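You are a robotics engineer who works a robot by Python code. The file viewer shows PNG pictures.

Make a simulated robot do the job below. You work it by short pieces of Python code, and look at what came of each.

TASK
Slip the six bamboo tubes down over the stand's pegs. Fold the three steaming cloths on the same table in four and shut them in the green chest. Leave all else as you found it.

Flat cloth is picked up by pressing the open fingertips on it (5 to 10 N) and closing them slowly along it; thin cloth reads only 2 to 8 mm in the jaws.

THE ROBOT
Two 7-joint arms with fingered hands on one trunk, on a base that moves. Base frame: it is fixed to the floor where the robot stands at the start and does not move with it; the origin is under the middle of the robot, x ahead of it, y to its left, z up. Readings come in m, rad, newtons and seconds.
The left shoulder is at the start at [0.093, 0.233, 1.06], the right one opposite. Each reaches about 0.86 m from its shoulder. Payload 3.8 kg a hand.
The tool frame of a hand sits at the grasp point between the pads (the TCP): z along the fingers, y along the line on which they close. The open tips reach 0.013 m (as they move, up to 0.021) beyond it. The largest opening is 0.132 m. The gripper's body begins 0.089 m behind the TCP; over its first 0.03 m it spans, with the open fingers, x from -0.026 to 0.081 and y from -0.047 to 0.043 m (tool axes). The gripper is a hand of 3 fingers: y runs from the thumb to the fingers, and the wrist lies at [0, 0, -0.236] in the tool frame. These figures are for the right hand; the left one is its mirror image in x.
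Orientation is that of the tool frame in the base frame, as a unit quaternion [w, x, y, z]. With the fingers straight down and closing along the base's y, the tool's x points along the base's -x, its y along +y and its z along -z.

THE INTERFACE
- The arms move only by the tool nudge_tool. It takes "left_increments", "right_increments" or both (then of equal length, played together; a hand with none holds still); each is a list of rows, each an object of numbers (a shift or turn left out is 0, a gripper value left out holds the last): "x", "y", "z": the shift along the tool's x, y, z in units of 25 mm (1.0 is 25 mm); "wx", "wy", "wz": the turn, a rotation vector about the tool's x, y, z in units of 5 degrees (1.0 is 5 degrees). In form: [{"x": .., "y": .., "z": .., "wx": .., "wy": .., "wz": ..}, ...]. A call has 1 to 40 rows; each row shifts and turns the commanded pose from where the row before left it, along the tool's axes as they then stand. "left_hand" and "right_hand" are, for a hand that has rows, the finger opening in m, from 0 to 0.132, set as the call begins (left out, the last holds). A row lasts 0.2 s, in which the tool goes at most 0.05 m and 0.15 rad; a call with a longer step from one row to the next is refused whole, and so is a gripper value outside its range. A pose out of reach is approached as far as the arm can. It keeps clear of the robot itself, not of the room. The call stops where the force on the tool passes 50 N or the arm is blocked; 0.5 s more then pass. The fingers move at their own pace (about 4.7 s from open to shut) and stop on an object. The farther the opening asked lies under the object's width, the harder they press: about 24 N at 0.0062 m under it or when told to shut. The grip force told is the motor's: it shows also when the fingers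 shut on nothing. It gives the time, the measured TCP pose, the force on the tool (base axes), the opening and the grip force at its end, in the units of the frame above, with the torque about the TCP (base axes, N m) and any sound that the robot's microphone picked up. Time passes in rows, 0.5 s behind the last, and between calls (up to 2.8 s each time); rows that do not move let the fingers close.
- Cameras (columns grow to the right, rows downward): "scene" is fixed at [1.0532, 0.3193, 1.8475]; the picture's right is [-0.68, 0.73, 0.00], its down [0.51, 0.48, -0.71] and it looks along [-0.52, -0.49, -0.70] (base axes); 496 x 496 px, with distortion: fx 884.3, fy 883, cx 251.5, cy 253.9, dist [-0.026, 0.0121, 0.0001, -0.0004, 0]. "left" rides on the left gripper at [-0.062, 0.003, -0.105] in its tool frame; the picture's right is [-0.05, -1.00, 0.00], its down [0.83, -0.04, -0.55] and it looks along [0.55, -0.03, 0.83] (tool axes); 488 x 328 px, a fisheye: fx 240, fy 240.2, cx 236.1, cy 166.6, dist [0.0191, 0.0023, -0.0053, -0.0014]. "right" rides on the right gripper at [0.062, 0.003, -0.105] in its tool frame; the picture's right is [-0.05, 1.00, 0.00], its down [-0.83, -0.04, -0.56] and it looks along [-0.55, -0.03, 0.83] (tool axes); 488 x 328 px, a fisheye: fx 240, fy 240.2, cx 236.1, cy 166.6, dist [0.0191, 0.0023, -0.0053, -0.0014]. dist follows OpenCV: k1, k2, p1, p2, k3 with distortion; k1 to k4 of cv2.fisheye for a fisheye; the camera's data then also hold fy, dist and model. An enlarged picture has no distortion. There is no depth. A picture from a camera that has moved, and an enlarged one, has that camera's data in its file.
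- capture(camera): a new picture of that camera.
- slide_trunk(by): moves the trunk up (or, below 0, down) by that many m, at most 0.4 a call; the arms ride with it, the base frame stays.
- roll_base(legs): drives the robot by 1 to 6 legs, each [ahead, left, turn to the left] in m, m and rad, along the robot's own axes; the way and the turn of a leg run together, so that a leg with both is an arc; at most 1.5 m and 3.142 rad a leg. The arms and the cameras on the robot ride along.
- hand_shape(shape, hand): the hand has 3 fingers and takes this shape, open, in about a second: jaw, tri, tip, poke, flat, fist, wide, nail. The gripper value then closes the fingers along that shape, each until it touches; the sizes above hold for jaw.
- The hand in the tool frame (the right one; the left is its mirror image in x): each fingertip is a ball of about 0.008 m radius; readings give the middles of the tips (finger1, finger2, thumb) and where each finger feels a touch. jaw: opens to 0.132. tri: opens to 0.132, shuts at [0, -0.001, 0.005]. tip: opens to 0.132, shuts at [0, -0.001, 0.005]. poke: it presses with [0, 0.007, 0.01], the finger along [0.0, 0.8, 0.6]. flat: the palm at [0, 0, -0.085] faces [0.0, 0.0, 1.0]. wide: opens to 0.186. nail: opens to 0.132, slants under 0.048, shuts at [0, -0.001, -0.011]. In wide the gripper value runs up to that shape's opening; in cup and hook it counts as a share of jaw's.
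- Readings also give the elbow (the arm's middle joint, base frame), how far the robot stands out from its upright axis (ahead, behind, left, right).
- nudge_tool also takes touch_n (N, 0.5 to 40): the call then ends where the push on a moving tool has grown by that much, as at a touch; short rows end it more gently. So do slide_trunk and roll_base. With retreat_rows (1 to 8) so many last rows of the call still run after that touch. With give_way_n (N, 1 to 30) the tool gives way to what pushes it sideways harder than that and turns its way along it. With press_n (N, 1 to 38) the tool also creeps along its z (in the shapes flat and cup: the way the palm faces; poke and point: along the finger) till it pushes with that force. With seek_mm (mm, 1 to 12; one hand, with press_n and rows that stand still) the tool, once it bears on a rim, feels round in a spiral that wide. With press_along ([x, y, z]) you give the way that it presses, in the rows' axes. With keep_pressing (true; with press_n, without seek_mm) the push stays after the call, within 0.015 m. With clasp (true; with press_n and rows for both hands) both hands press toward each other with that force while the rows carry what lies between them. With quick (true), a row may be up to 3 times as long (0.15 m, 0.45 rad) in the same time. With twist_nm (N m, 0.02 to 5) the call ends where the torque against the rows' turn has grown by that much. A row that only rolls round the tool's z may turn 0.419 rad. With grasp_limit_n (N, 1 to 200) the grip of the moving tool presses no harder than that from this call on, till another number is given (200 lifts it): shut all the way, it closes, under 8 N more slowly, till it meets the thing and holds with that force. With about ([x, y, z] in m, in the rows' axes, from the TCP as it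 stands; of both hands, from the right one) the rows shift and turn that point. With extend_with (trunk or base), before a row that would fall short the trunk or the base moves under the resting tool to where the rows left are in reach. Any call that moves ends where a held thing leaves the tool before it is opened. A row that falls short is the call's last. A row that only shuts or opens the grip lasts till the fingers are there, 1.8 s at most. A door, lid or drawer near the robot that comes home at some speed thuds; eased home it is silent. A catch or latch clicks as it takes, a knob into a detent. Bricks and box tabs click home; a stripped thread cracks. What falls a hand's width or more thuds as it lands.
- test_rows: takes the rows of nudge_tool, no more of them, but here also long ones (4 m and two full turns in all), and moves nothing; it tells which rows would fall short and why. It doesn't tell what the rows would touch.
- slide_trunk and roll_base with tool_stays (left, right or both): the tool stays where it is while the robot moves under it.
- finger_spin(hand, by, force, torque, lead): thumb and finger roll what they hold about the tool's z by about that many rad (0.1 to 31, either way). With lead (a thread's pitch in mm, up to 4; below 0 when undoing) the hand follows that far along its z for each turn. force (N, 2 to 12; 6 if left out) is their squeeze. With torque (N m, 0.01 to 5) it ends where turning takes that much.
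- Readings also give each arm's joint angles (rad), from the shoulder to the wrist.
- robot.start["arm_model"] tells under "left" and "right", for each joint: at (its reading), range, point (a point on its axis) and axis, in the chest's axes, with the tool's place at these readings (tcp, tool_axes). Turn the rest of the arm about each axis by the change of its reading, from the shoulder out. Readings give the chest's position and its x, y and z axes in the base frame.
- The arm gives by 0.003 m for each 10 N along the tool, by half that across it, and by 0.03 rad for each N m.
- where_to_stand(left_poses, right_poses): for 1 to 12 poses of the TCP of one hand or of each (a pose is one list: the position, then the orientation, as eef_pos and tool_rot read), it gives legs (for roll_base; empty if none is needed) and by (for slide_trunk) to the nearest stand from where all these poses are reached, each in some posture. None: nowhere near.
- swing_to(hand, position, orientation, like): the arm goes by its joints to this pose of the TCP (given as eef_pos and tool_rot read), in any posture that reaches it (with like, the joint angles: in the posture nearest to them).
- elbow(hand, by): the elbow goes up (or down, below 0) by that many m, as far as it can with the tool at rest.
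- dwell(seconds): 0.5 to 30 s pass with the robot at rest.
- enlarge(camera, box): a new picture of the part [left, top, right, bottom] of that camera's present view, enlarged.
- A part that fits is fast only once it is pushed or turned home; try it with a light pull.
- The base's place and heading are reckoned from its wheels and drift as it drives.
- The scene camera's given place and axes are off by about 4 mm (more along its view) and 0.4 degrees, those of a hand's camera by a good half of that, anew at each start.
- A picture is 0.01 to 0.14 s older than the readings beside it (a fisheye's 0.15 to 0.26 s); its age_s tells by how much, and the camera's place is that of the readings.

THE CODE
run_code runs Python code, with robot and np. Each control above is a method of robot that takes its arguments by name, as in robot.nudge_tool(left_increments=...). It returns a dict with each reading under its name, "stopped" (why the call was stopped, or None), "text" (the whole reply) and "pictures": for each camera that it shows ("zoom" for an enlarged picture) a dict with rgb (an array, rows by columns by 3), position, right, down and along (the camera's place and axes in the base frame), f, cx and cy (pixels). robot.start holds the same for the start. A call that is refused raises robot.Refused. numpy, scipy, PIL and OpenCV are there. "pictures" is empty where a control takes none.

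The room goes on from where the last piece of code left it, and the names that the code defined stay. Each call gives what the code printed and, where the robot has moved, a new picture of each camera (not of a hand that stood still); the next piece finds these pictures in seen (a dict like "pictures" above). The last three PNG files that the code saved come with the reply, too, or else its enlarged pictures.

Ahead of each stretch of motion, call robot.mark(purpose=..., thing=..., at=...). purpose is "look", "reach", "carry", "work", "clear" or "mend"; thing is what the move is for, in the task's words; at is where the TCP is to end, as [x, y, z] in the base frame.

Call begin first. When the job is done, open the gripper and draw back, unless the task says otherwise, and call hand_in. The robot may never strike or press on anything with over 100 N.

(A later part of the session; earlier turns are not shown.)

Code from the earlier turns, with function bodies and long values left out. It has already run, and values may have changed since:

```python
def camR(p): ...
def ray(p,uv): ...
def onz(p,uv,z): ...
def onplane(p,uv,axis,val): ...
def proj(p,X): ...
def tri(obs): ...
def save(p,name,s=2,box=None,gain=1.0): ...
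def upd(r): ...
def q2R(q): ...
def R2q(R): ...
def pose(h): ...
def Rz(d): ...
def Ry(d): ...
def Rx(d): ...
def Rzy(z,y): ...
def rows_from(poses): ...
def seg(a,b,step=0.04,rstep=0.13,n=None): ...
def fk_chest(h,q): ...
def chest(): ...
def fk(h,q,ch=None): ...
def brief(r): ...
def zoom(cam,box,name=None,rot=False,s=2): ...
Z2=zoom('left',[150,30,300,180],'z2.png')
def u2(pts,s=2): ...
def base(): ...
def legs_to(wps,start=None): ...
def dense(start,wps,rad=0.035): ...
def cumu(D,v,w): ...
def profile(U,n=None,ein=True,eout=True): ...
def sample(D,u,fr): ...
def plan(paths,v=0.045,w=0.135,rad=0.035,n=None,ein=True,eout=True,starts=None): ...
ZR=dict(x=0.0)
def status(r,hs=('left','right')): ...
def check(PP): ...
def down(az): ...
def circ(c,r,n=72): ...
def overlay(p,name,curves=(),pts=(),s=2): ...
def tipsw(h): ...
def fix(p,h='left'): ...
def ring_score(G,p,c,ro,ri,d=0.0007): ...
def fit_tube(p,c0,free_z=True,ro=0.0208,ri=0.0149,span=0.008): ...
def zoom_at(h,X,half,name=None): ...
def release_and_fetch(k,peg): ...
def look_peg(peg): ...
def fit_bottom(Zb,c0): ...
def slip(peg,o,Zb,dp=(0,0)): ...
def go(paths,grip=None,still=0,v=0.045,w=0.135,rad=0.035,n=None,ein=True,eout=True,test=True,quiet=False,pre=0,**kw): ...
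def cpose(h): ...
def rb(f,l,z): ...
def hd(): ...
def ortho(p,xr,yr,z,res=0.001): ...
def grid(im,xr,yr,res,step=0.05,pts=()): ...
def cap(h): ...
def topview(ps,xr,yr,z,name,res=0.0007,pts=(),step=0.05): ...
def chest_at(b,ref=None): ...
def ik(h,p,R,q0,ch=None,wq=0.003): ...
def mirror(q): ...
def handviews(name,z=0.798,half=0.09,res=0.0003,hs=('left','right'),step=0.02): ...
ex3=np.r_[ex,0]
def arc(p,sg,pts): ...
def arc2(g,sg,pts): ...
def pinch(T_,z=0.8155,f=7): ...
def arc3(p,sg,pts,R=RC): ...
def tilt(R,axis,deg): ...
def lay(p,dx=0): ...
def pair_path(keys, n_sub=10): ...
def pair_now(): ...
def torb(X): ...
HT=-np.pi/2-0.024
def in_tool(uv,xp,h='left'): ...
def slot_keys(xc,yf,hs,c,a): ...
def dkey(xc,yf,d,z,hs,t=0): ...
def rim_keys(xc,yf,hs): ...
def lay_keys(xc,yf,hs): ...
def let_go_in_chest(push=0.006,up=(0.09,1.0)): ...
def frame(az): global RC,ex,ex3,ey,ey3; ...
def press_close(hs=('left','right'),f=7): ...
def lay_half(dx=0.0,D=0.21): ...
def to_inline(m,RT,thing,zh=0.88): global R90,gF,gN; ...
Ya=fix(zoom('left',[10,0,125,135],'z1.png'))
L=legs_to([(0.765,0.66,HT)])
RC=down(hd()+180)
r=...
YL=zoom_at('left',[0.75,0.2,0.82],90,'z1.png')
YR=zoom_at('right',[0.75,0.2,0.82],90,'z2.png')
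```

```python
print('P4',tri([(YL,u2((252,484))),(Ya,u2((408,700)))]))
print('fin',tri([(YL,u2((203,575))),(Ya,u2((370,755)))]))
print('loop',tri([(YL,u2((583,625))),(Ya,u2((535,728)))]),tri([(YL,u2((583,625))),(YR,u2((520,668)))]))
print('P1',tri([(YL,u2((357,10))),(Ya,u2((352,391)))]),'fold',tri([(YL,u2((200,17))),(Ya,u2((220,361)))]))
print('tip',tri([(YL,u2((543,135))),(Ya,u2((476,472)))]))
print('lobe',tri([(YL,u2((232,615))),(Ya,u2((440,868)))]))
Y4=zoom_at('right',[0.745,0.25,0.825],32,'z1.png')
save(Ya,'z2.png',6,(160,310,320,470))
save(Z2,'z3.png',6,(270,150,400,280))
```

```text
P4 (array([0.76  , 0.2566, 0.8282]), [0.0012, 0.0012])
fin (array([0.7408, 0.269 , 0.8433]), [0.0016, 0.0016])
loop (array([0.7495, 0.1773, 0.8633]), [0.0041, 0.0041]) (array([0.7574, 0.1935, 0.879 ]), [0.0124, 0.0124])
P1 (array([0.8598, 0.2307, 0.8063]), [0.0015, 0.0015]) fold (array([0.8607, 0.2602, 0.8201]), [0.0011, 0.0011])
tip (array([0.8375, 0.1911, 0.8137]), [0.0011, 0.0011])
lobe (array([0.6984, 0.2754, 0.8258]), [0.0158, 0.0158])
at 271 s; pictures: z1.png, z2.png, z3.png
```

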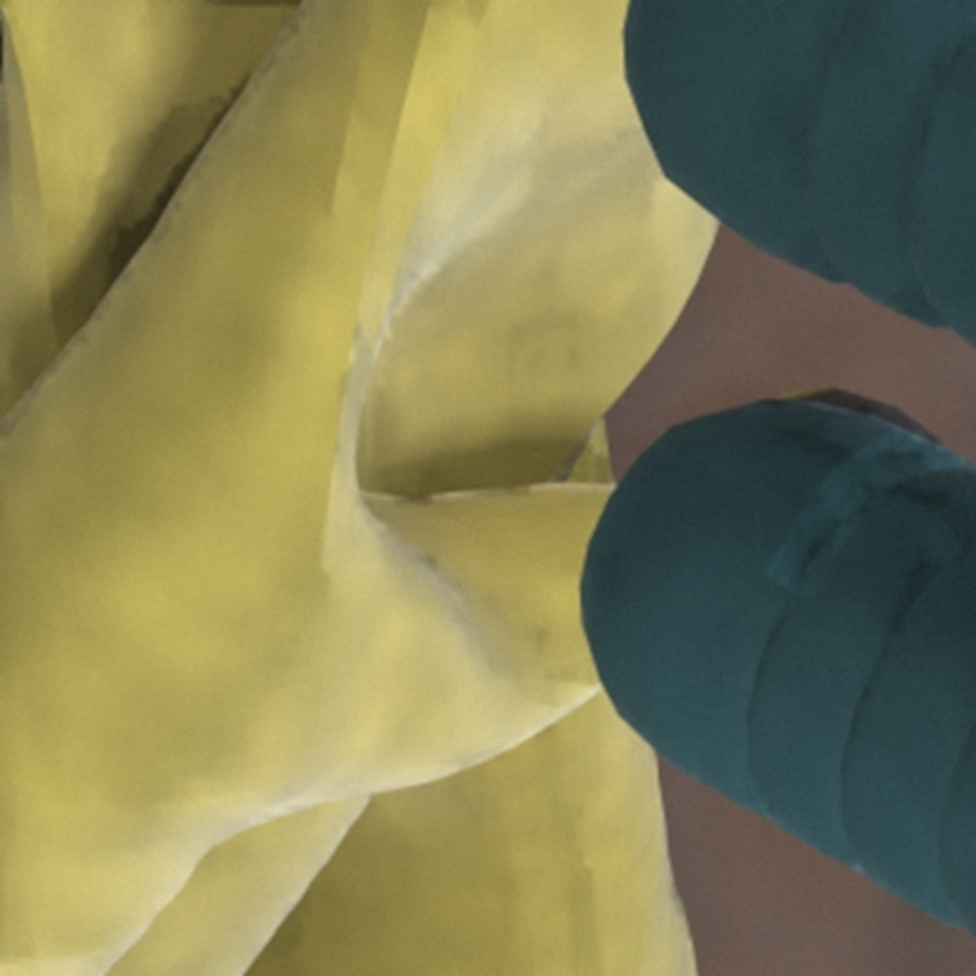

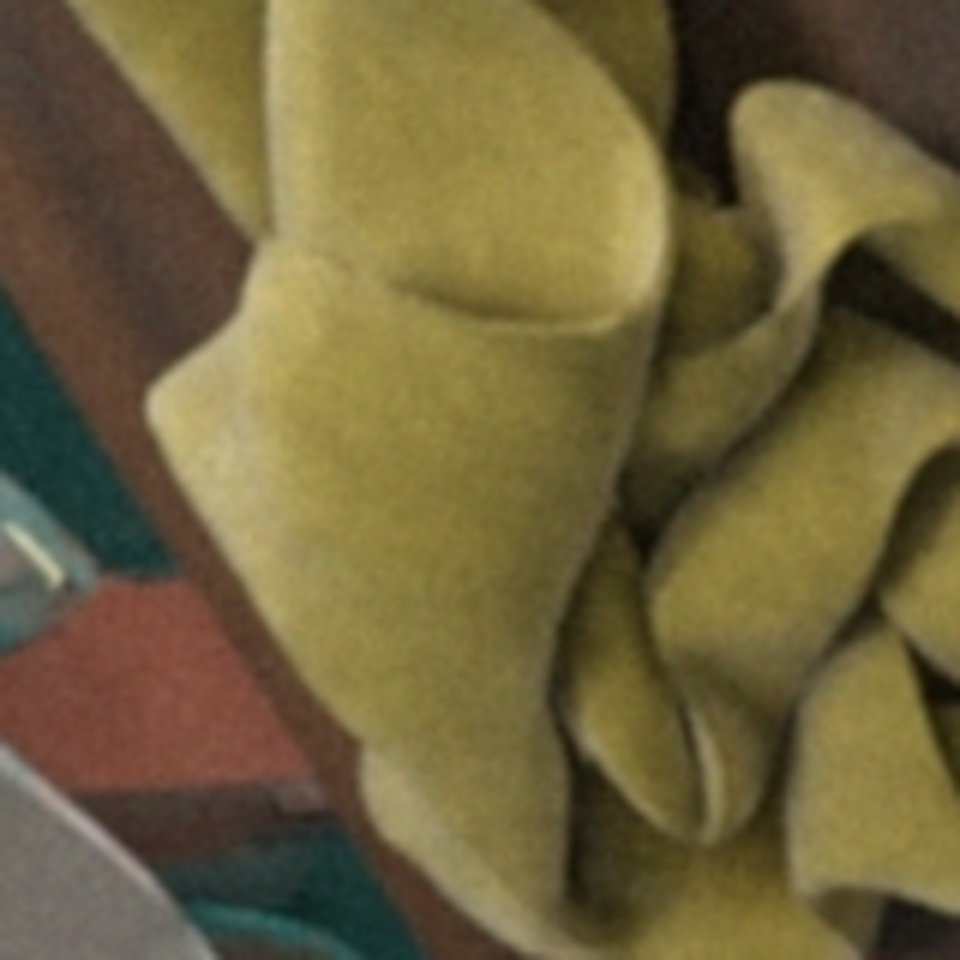

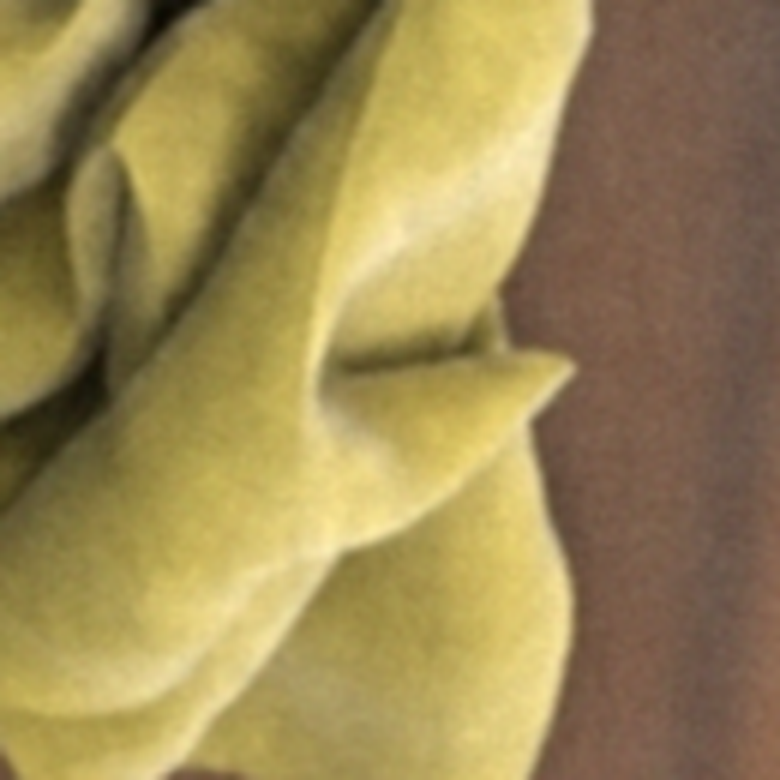

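```python
RF=down(hd()+98); RC=down(hd()+180)
robot.mark(purpose='reach',thing='yellow steaming cloth',at=[0.745,0.258,0.835])
r=go({'left':[(np.array([0.90,0.245,0.93]),RC)],'right':[(np.array([0.735,0.26,0.93]),RF),np.array([0.745,0.262,0.905])]},grip={'left':0.04,'right':0.035},still=2,rad=0.015)
YR2=zoom_at('right',[0.745,0.255,0.83],70,'z1.png'); YL2=zoom_at('left',[0.77,0.25,0.83],55,'z2.png')
```

```text
t=274.0 stopped=None
 left: p=[0.8995, 0.2448, 0.9313] q=[0.0, 0.011, 1.0, 0.0] F=[0.2, 0.1, -0.1] w=0.0406 g=0.0 j=[2.309, 1.279, -1.445, 2.147, -1.206, 1.513, 1.358] el=[1.1859, 0.328, 1.1739]
 right: p=[0.7446, 0.263, 0.9052] q=[-0.003, 0.665, 0.747, 0.001] F=[0.6, -0.5, 0.4] w=0.0345 g=0.0 j=[2.567, 0.831, -1.735, 1.984, -1.114, 1.234, 2.969] el=[0.4619, 0.3041, 1.2291]
  | left_mean force: [0.17, 0.2, -0.14]
  | right_mean force: [0.56, -0.59, 0.21]
at 274 s; pictures: scene, right, left, z1.png, z2.png
```

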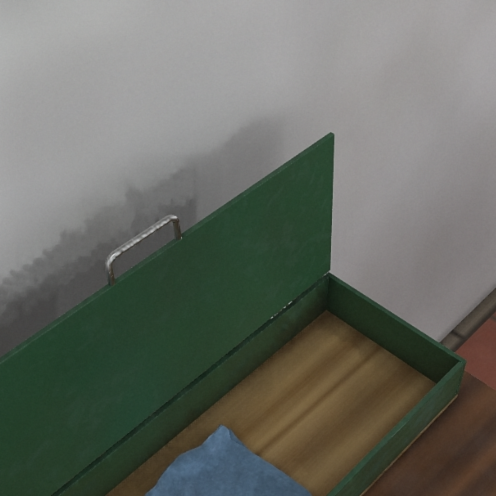

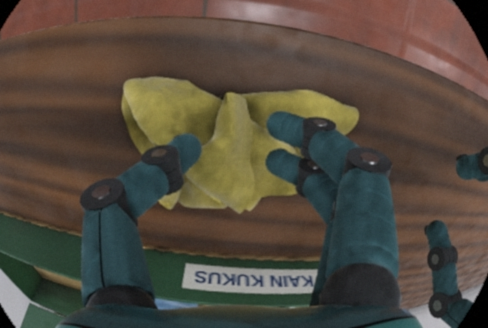

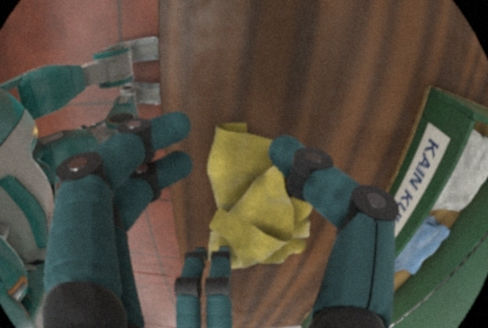

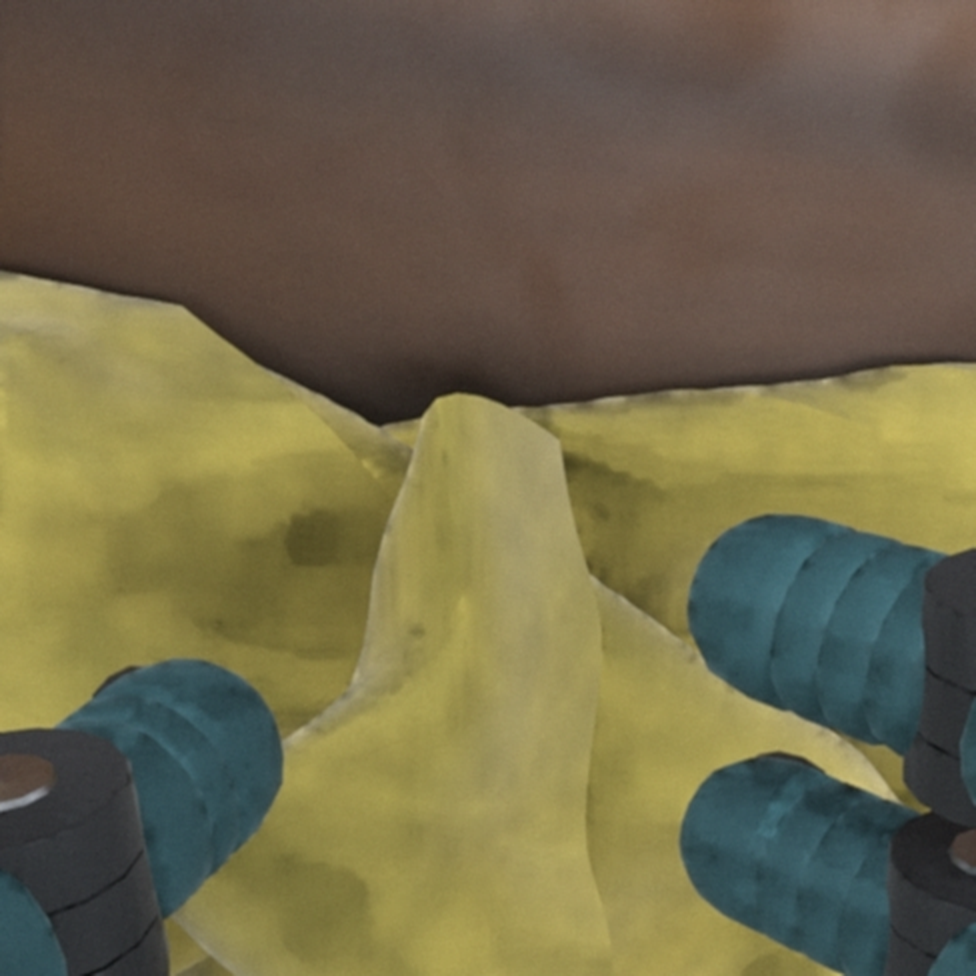

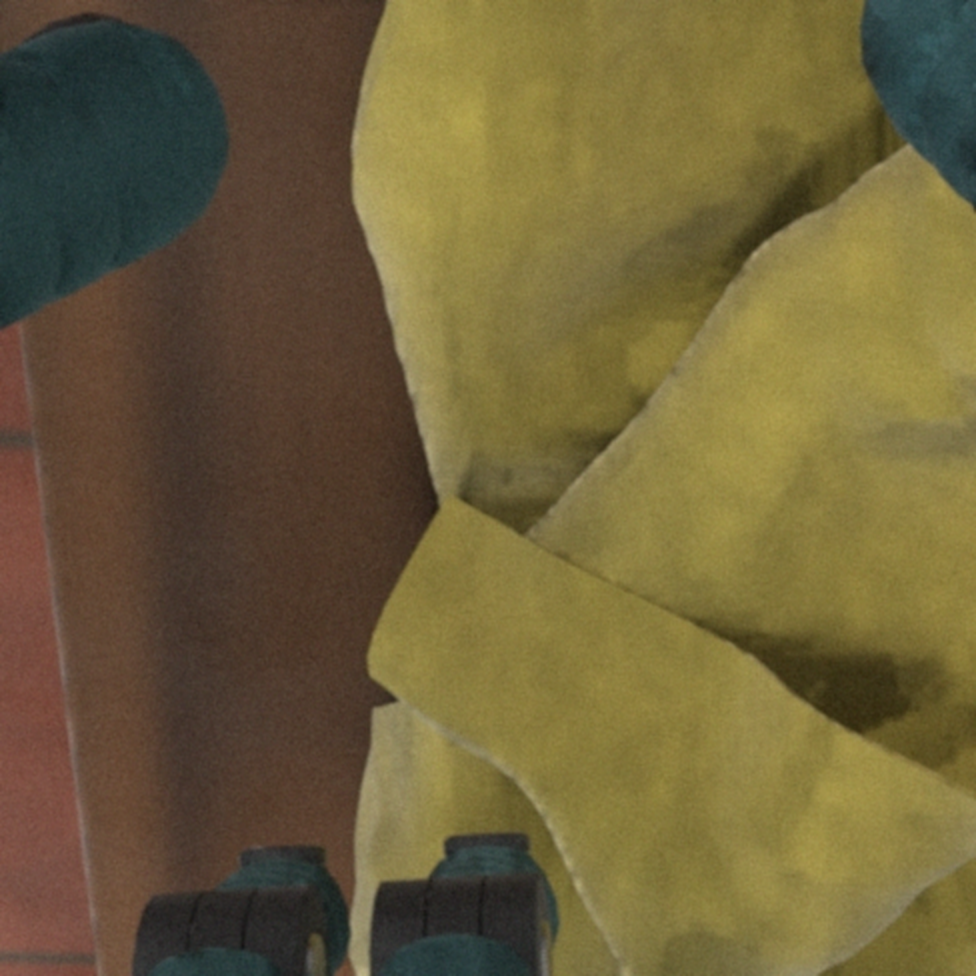

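```python
print('P4',tri([(YR2,u2((560,440))),(YL2,u2((452,495))),(YL,u2((252,484)))]))
print('ridge end',tri([(YR2,u2((455,395))),(YL2,u2((368,660))),(YL,u2((203,575)))]))
print('ridge knee',tri([(YR2,u2((350,690))),(YL2,u2((515,772))),(YL,u2((290,630)))]))
print('edge cross',tri([(YR2,u2((592,575))),(YL2,u2((527,535)))]))
print('edge pt',tri([(YR2,u2((588,840))),(YL2,u2((755,655)))]))
print('lobe pt',tri([(YR2,u2((182,305))),(YL2,u2((372,708)))]))
```

```text
P4 (array([0.7525, 0.2603, 0.8164]), [0.0027, 0.0021, 0.0009])
ridge end (array([0.7384, 0.2709, 0.8361]), [0.0029, 0.0015, 0.0014])
ridge knee (array([0.7312, 0.2459, 0.8518]), [0.0037, 0.002, 0.0018])
edge cross (array([0.758 , 0.2481, 0.8297]), [0.0016, 0.0016])
edge pt (array([0.7588, 0.2184, 0.8503]), [0.0034, 0.0034])
lobe pt (array([0.7034, 0.2741, 0.8145]), [0.0024, 0.0024])
at 274 s; pictures: none, as the robot has not moved
```

```python
r=go({'right':[(np.array([0.742,0.2605,0.87]),RF),np.array([0.742,0.2605,0.8355])]},grip={'right':0.031},v=0.025,quiet=True)
zoom('right',[150,60,330,220],'z3.png')
r=upd(robot.nudge_tool(right_increments=[ZR],right_hand=0.0)); status(r,['right'])
robot.mark(purpose='work',thing='yellow steaming cloth',at=[0.71,0.275,0.98])
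r=go({'right':[(np.array([0.738,0.265,0.88]),RF),np.array([0.715,0.275,0.97])]},v=0.025,still=1)
YR3=fix(zoom('right',[100,20,400,280],'z1.png'),'right'); YL3=fix(zoom('left',[130,100,350,328],'z2.png'))
```

```text
t=277.7 stopped=None
 right: p=[0.7424, 0.2602, 0.8356] q=[0.002, 0.668, 0.744, 0.001] F=[0.6, -0.5, 0.4] w=0.0 g=24.3 j=[2.552, 0.757, -1.916, 2.018, -1.21, 1.025, 3.012] el=[0.4821, 0.294, 1.2159]
  | left_mean force: [0.09, 0.23, -0.13]
  | right_mean force: [0.51, -0.5, 0.4]
t=279.9 stopped=None
 right: p=[0.7156, 0.2748, 0.9704] q=[-0.002, 0.665, 0.747, 0.0] F=[0.4, -0.6, 0.0] w=0.0 g=24.3 j=[2.738, 0.955, -1.759, 2.011, -0.951, 1.309, 2.868] el=[0.4321, 0.3432, 1.2679]
at 281 s; pictures: scene, right, z3.png, z1.png, z2.png
```

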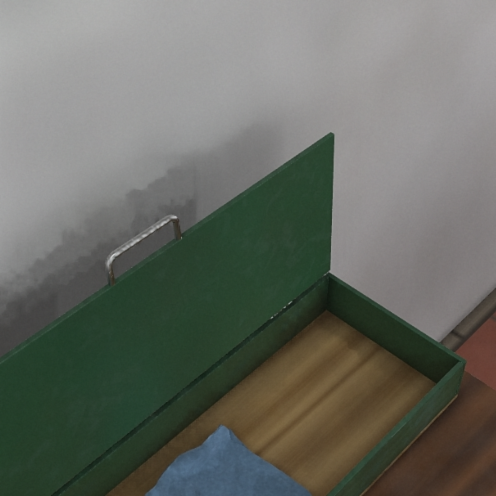

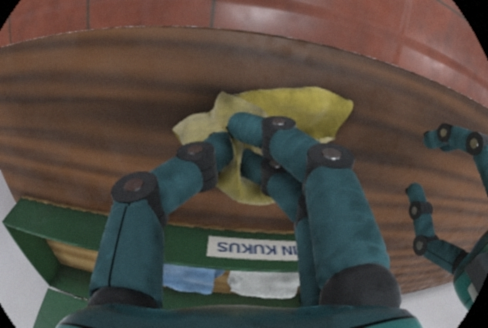

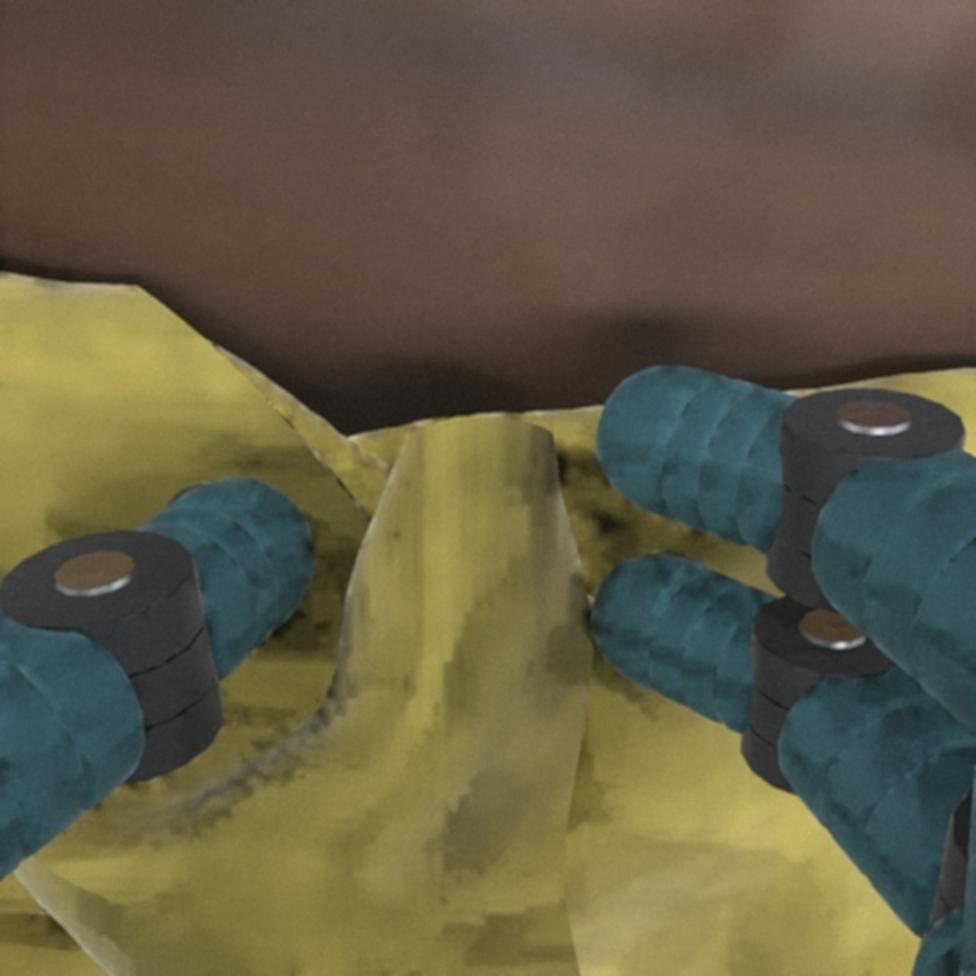

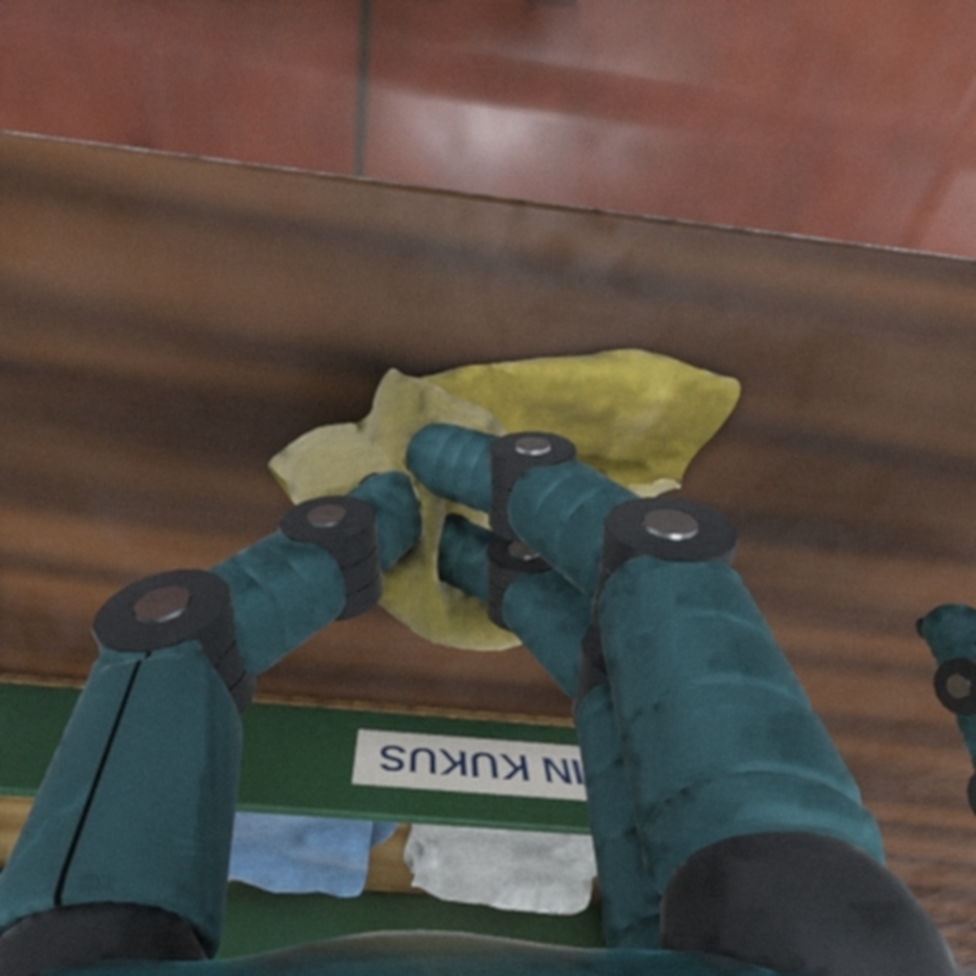

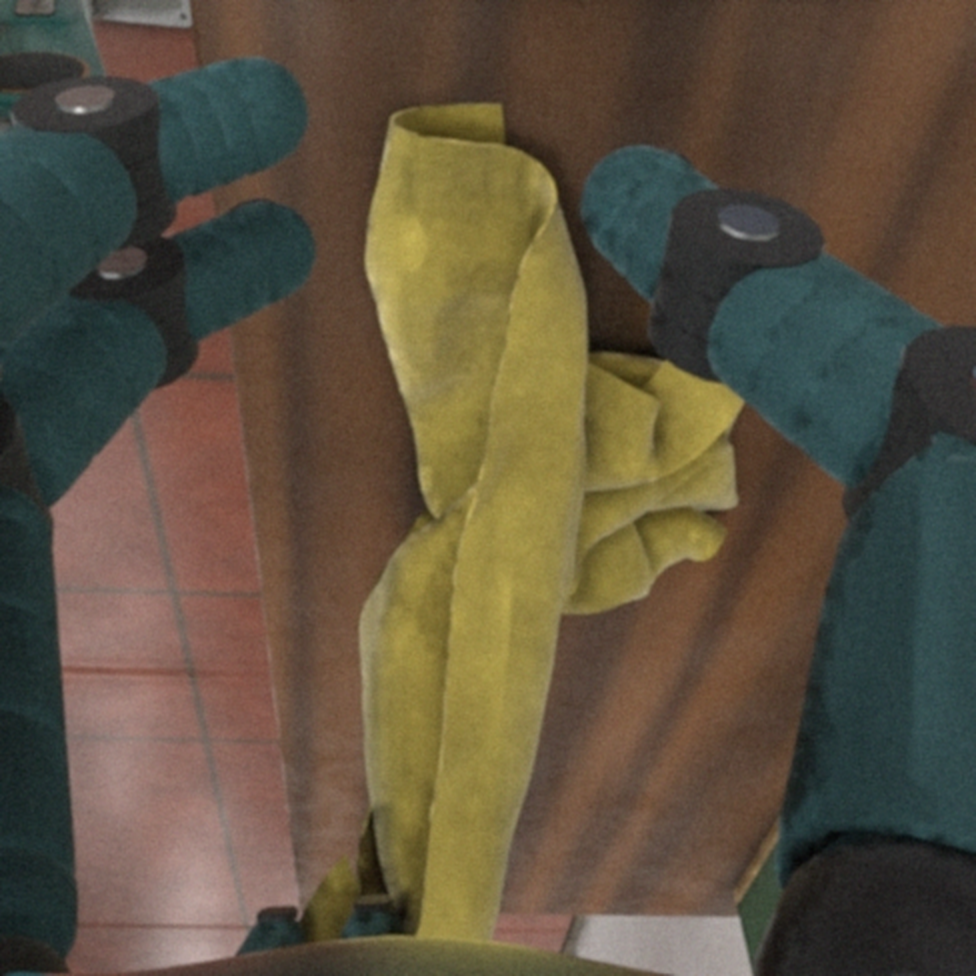

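```python
robot.mark(purpose='work',thing='yellow steaming cloth',at=[0.70,0.285,1.04])
r=go({'right':[(np.array([0.70,0.285,1.04]),RF)]},v=0.025,still=1)
YL4=fix(zoom('left',[170,100,330,260],'z2.png')); YR4=fix(zoom('right',[170,30,380,200],'z1.png'),'right')
```

```text
t=281.9 stopped=None
 right: p=[0.6994, 0.2856, 1.0399] q=[-0.001, 0.667, 0.745, 0.0] F=[0.5, -0.3, -0.1] w=0.0 g=23.8 j=[2.801, 1.031, -1.651, 1.95, -0.853, 1.492, 2.838] el=[0.4121, 0.3641, 1.2811]
at 283 s; pictures: scene, right, z2.png, z1.png
```

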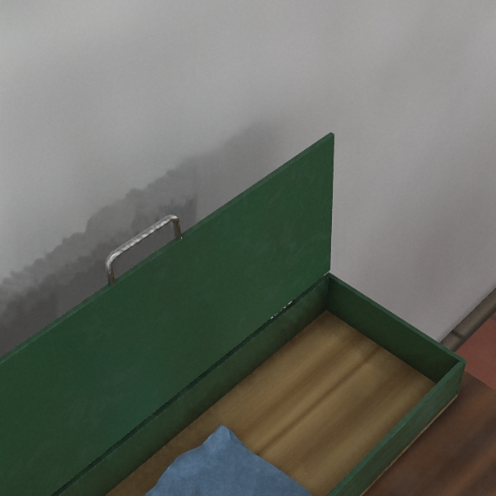

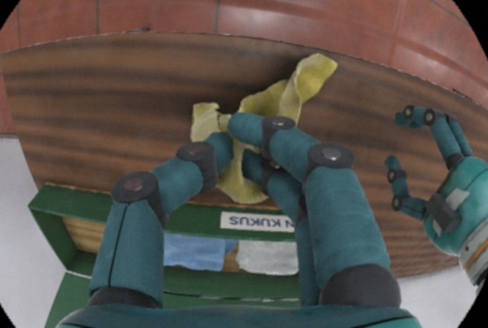

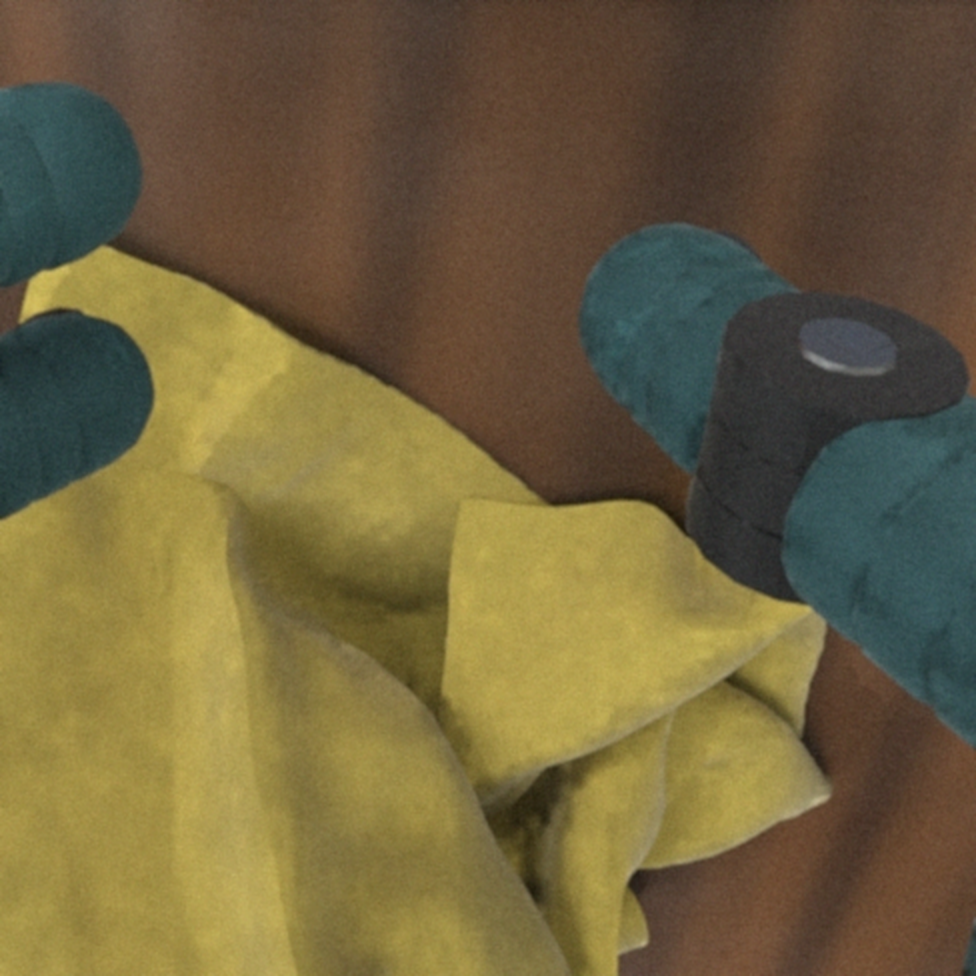

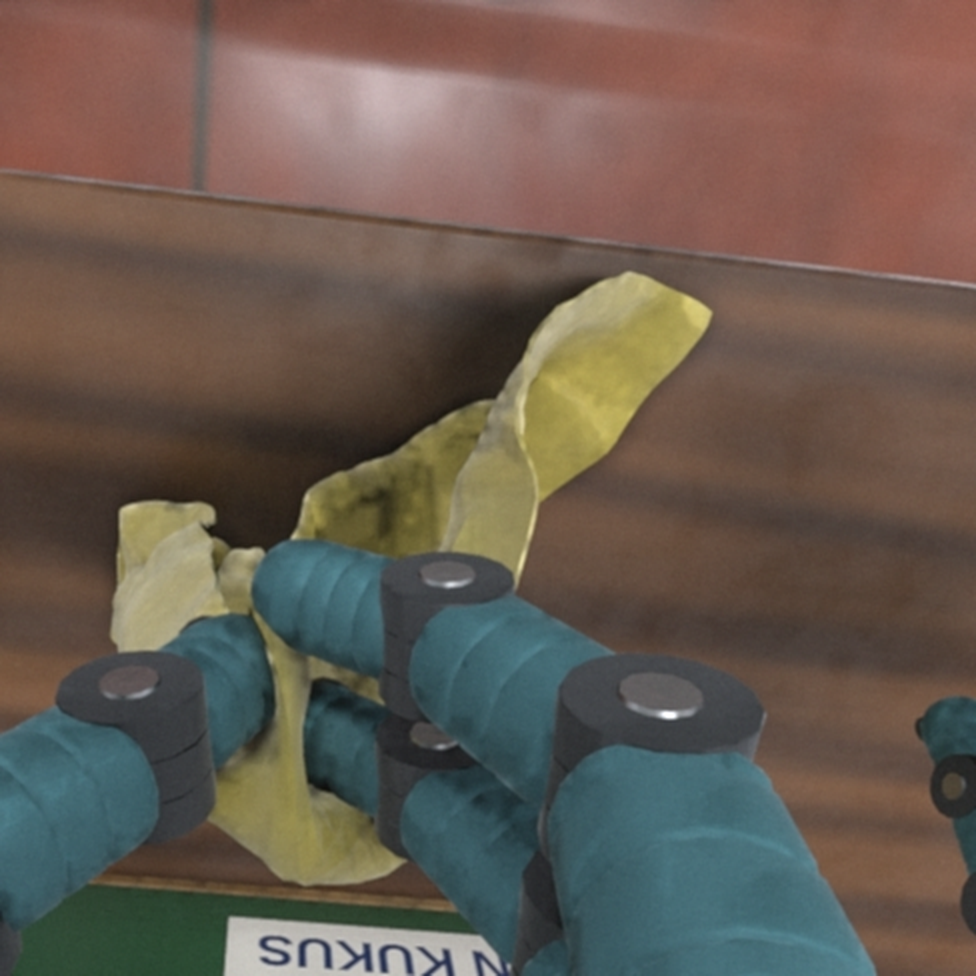

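```python
YL5=fix(zoom('left',[120,110,260,250],'z2.png'))
print(onz(YR4,u2([(712,315),(630,272),(605,452),(540,497),(530,365)]),0.803))
print(onz(YL4,u2([(107,246),(28,280),(290,335),(540,500),(200,470)]),0.803))
print('edge',onz(YR4,u2([(500,232),(900,277)]),0.80))
topview([cap('left'),YR4],(0.68,0.92),(0.16,0.36),0.803,'z3.png',res=0.00035,step=0.02)
```

```text
[[0.8475 0.3068 0.803 ]
 [0.8156 0.3182 0.803 ]
 [0.8225 0.2584 0.803 ]
 [0.8018 0.24   0.803 ]
 [0.788  0.287  0.803 ]]
[[0.84   0.2963 0.803 ]
 [0.832  0.3126 0.803 ]
 [0.8208 0.261  0.803 ]
 [0.7799 0.2066 0.803 ]
 [0.786  0.2811 0.803 ]]
edge [[0.77   0.3272 0.8   ]
 [0.9091 0.3218 0.8   ]]
at 283 s; pictures: z2.png, z3.png
```

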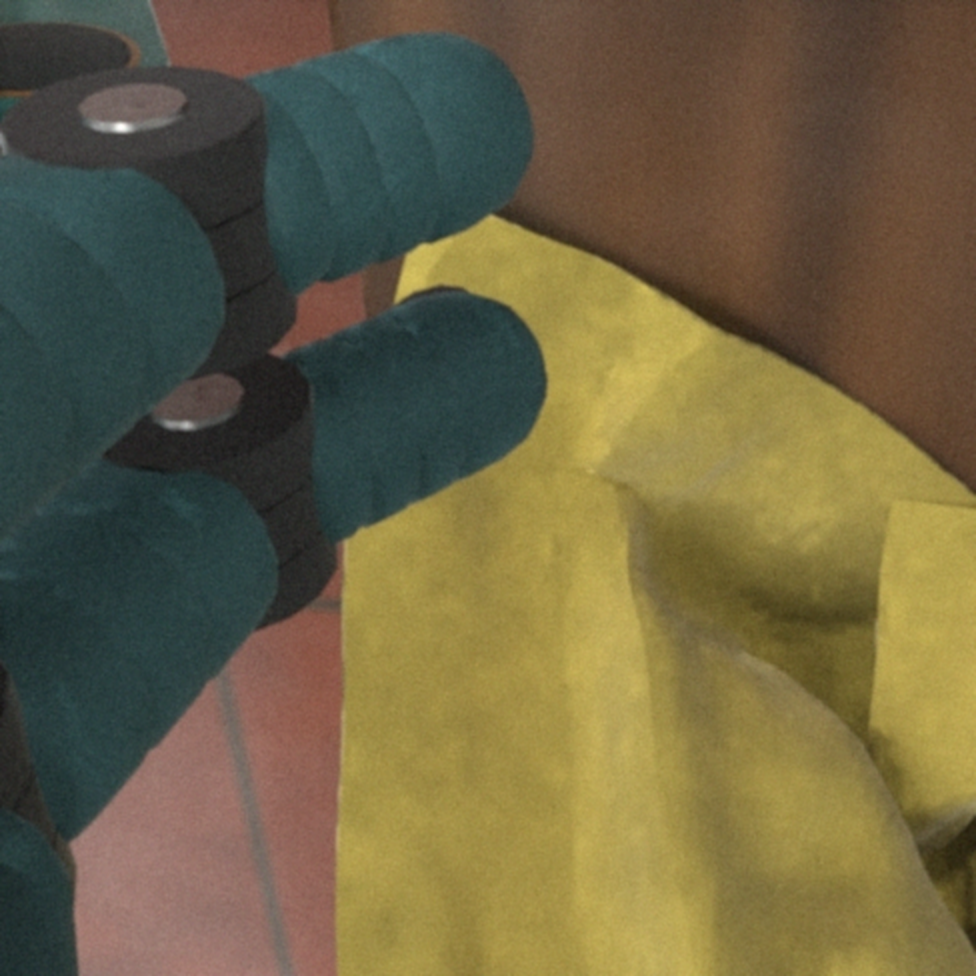

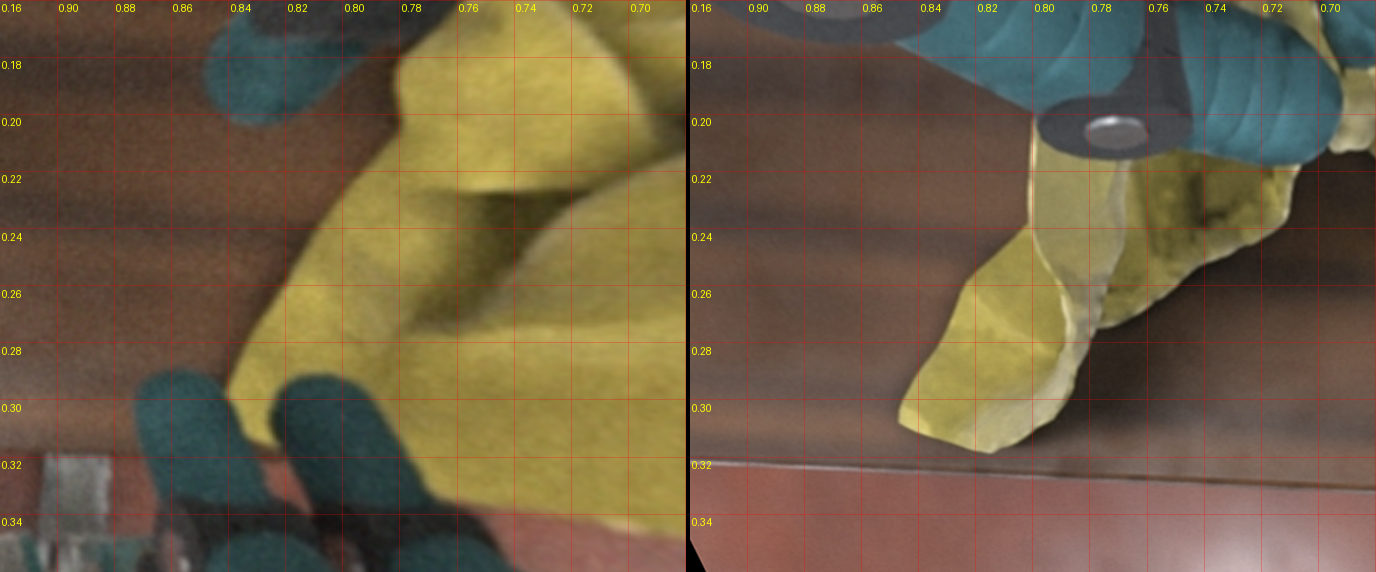

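```python
RP=down(64)
robot.mark(purpose='reach',thing='yellow steaming cloth',at=[0.81,0.281,0.814])
r=go({'left':[(np.array([0.86,0.27,0.88]),down(72)),(np.array([0.822,0.279,0.85]),RP)],'right':[(np.array([0.665,0.28,1.015]),RC)]},grip={'left':0.034},still=1)
YL6=fix(zoom('left',[130,40,340,240],'z2.png'))
topview([YL6],(0.74,0.90),(0.20,0.35),0.803,'z3.png',res=0.00022,step=0.02,pts=list(tipsw('left')))
```

```text
t=285.9 stopped=None
 left: p=[0.8219, 0.2787, 0.8491] q=[0.001, 0.225, 0.974, -0.003] F=[0.2, 0.3, 0.1] w=0.034 g=0.1 j=[2.208, 0.998, -1.499, 2.21, -1.408, 1.375, 1.241] el=[1.1162, 0.2731, 1.139]
 right: p=[0.6657, 0.2797, 1.0151] q=[0.001, 0.013, 1.0, -0.001] F=[0.4, -0.2, 0.0] w=0.0 g=23.9 j=[2.48, 1.119, -1.33, 2.04, -1.019, 1.639, 1.497] el=[0.3741, 0.3348, 1.215]
at 286 s; pictures: scene, right, left, z2.png, z3.png
```

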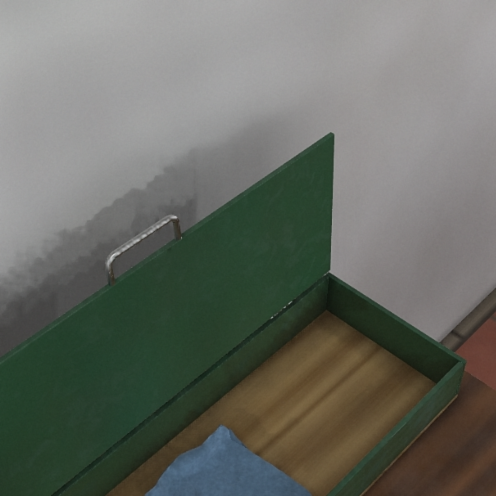

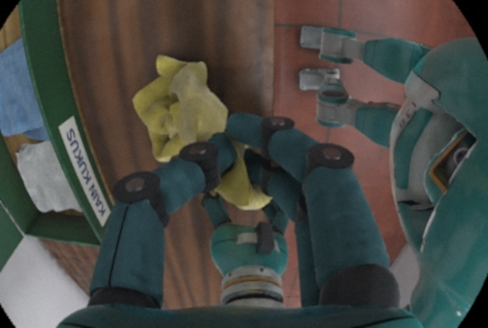

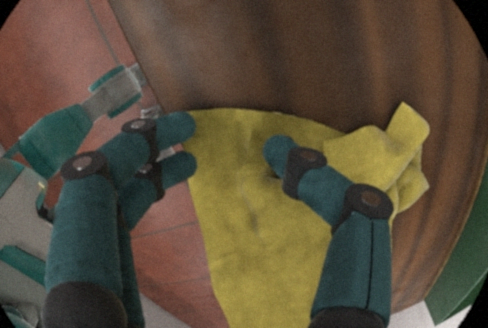

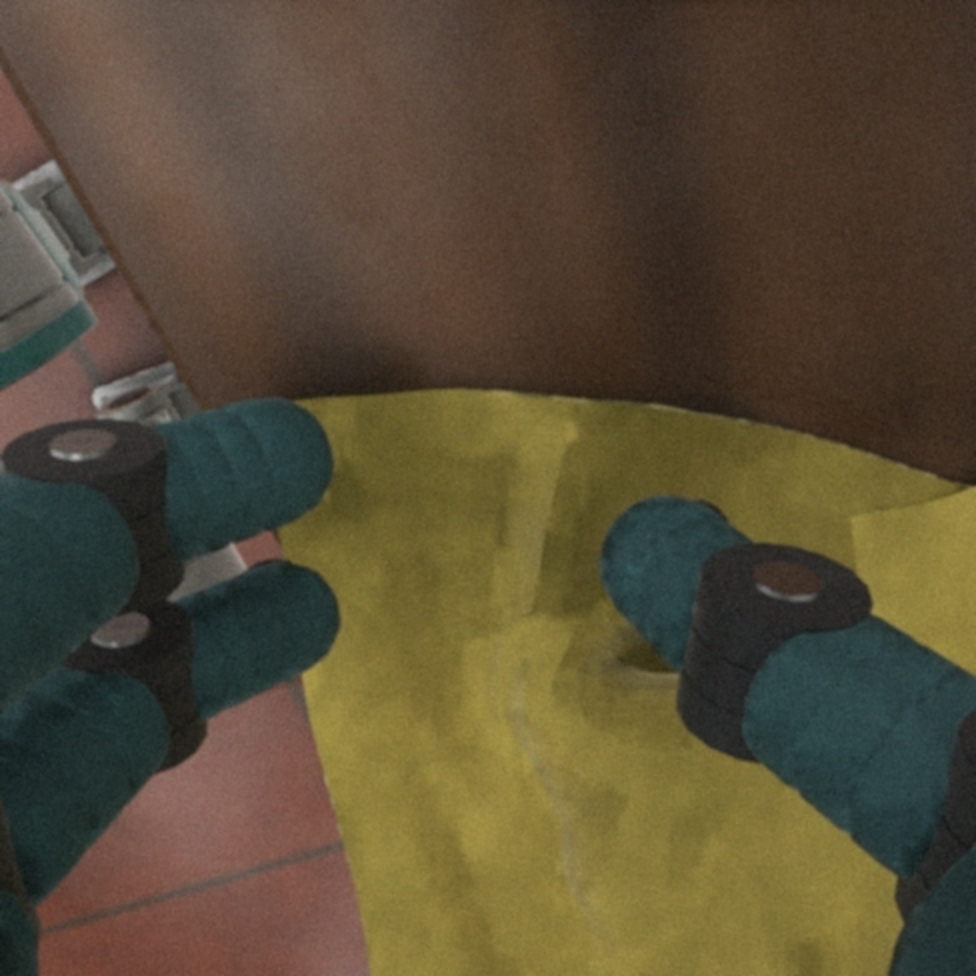

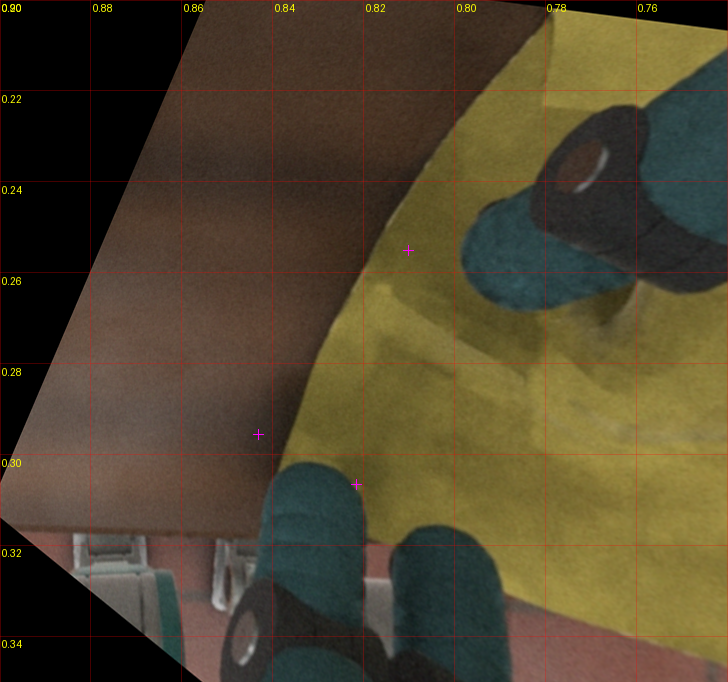

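```python
gP=np.array([0.8085,0.2765])
r=go({'left':[(np.r_[gP+[0.002,0],0.835],RP),np.r_[gP,0.817]]},v=0.015,quiet=True)
r=press_close(('left',))
zoom('left',[130,40,340,240],'z2.png')
```

```text
pressed [([0.8086, 0.2772, 0.8138], [1.1, 0.3, 5.6])]
t=290.8 stopped=None
 left: p=[0.8081, 0.2764, 0.8139] q=[-0.001, 0.225, 0.974, 0.002] F=[0.3, -0.6, 3.5] w=0.0 g=24.5 j=[2.145, 0.925, -1.536, 2.171, -1.491, 1.339, 1.265] el=[1.099, 0.2621, 1.1161]
at 291 s; pictures: scene, left, z2.png
```

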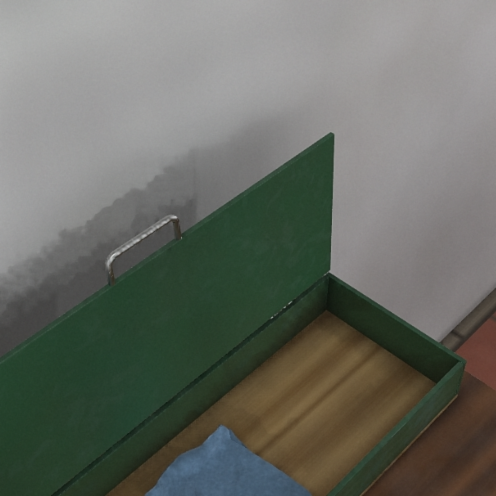

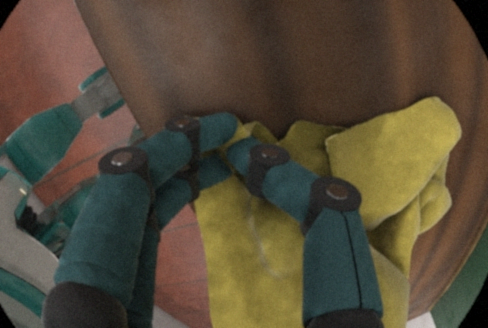

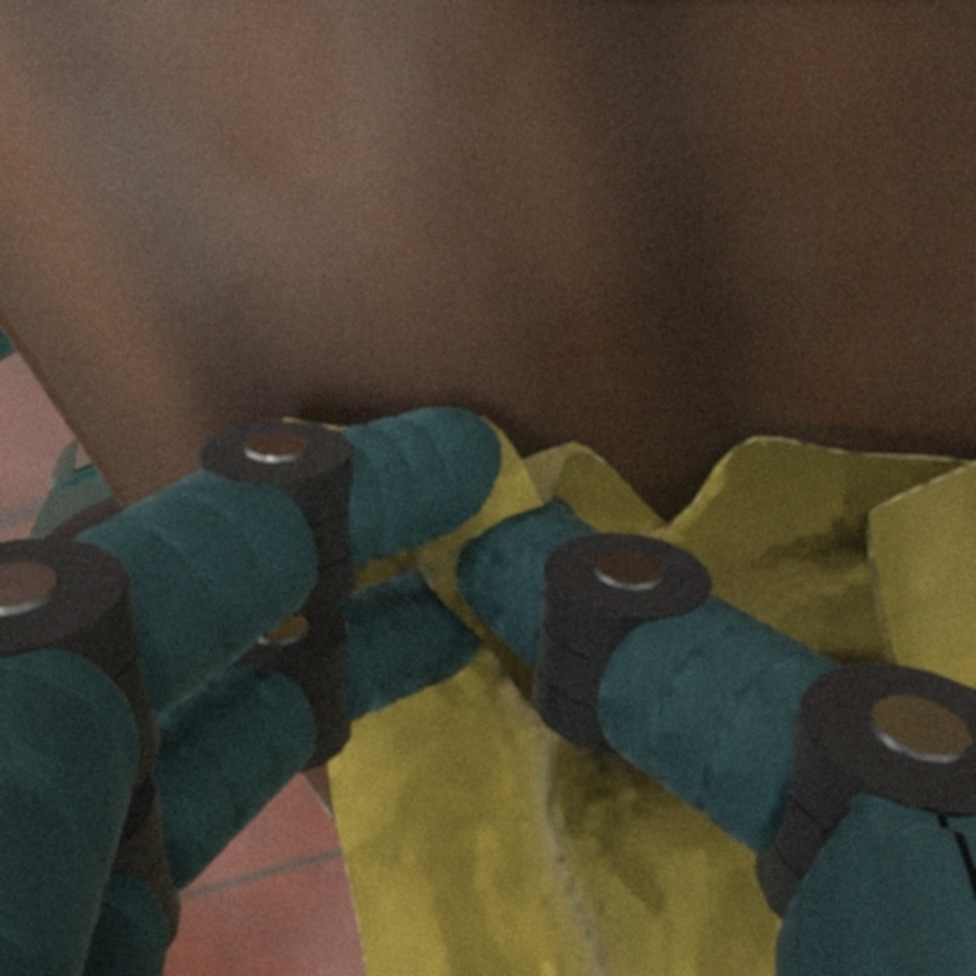

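```python
frame(hd()+180)
RH=tilt(RC,ex3,-35)
pl,pr=pose('left')[0],pose('right')[0]
tl,tr=rb(0.50,0.142,1.20),rb(0.50,-0.142,1.20)
paths={'left':[(pl+[0.003,-0.003,0.05],RP),(tl,RH)],'right':[(pr+[-0.004,-0.006,0.012],RC),(tr,RH)]}
PP=plan(paths,v=0.035); print(max(np.linalg.norm(a[0]-b[0]) for a,b in zip(PP['left'],PP['right']))); print(check(PP))
robot.mark(purpose='work',thing='yellow steaming cloth',at=tl.tolist())
r=go(paths,v=0.035,still=2)
zoom('left',[100,0,390,300],'z1.png');zoom('right',[100,0,390,300],'z2.png')
```

```text
0.28400000000000003
every row is in reach
left fingertips at the last pose, as now bent (base frame): [[0.904, 0.158, 1.192], [0.88, 0.16, 1.191], [0.891, 0.151, 1.199]]
right fingertips at the last pose, as now bent (base frame): [[0.597, 0.167, 1.194], [0.621, 0.167, 1.191], [0.609, 0.16, 1.2]]
t=294.3 stopped=None
 left: p=[0.8916, 0.1587, 1.1984] q=[-0.005, 0.015, 0.954, -0.298] F=[-0.3, 1.1, 0.4] w=0.0 g=23.7 j=[2.707, 1.215, -1.255, 1.792, -1.408, 1.777, 1.176] el=[1.1551, 0.3612, 1.2601]
 right: p=[0.6094, 0.1661, 1.2002] q=[-0.006, 0.012, 0.953, -0.302] F=[0.5, -0.5, -0.1] w=0.0 g=24.2 j=[2.724, 1.216, -1.276, 1.794, -1.408, 1.77, 1.183] el=[0.3569, 0.385, 1.2629]
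  | left_mean force: [-0.3, 0.88, 0.45]
  | right_mean force: [0.51, -0.49, -0.1]
at 296 s; pictures: scene, right, left, z1.png, z2.png
```

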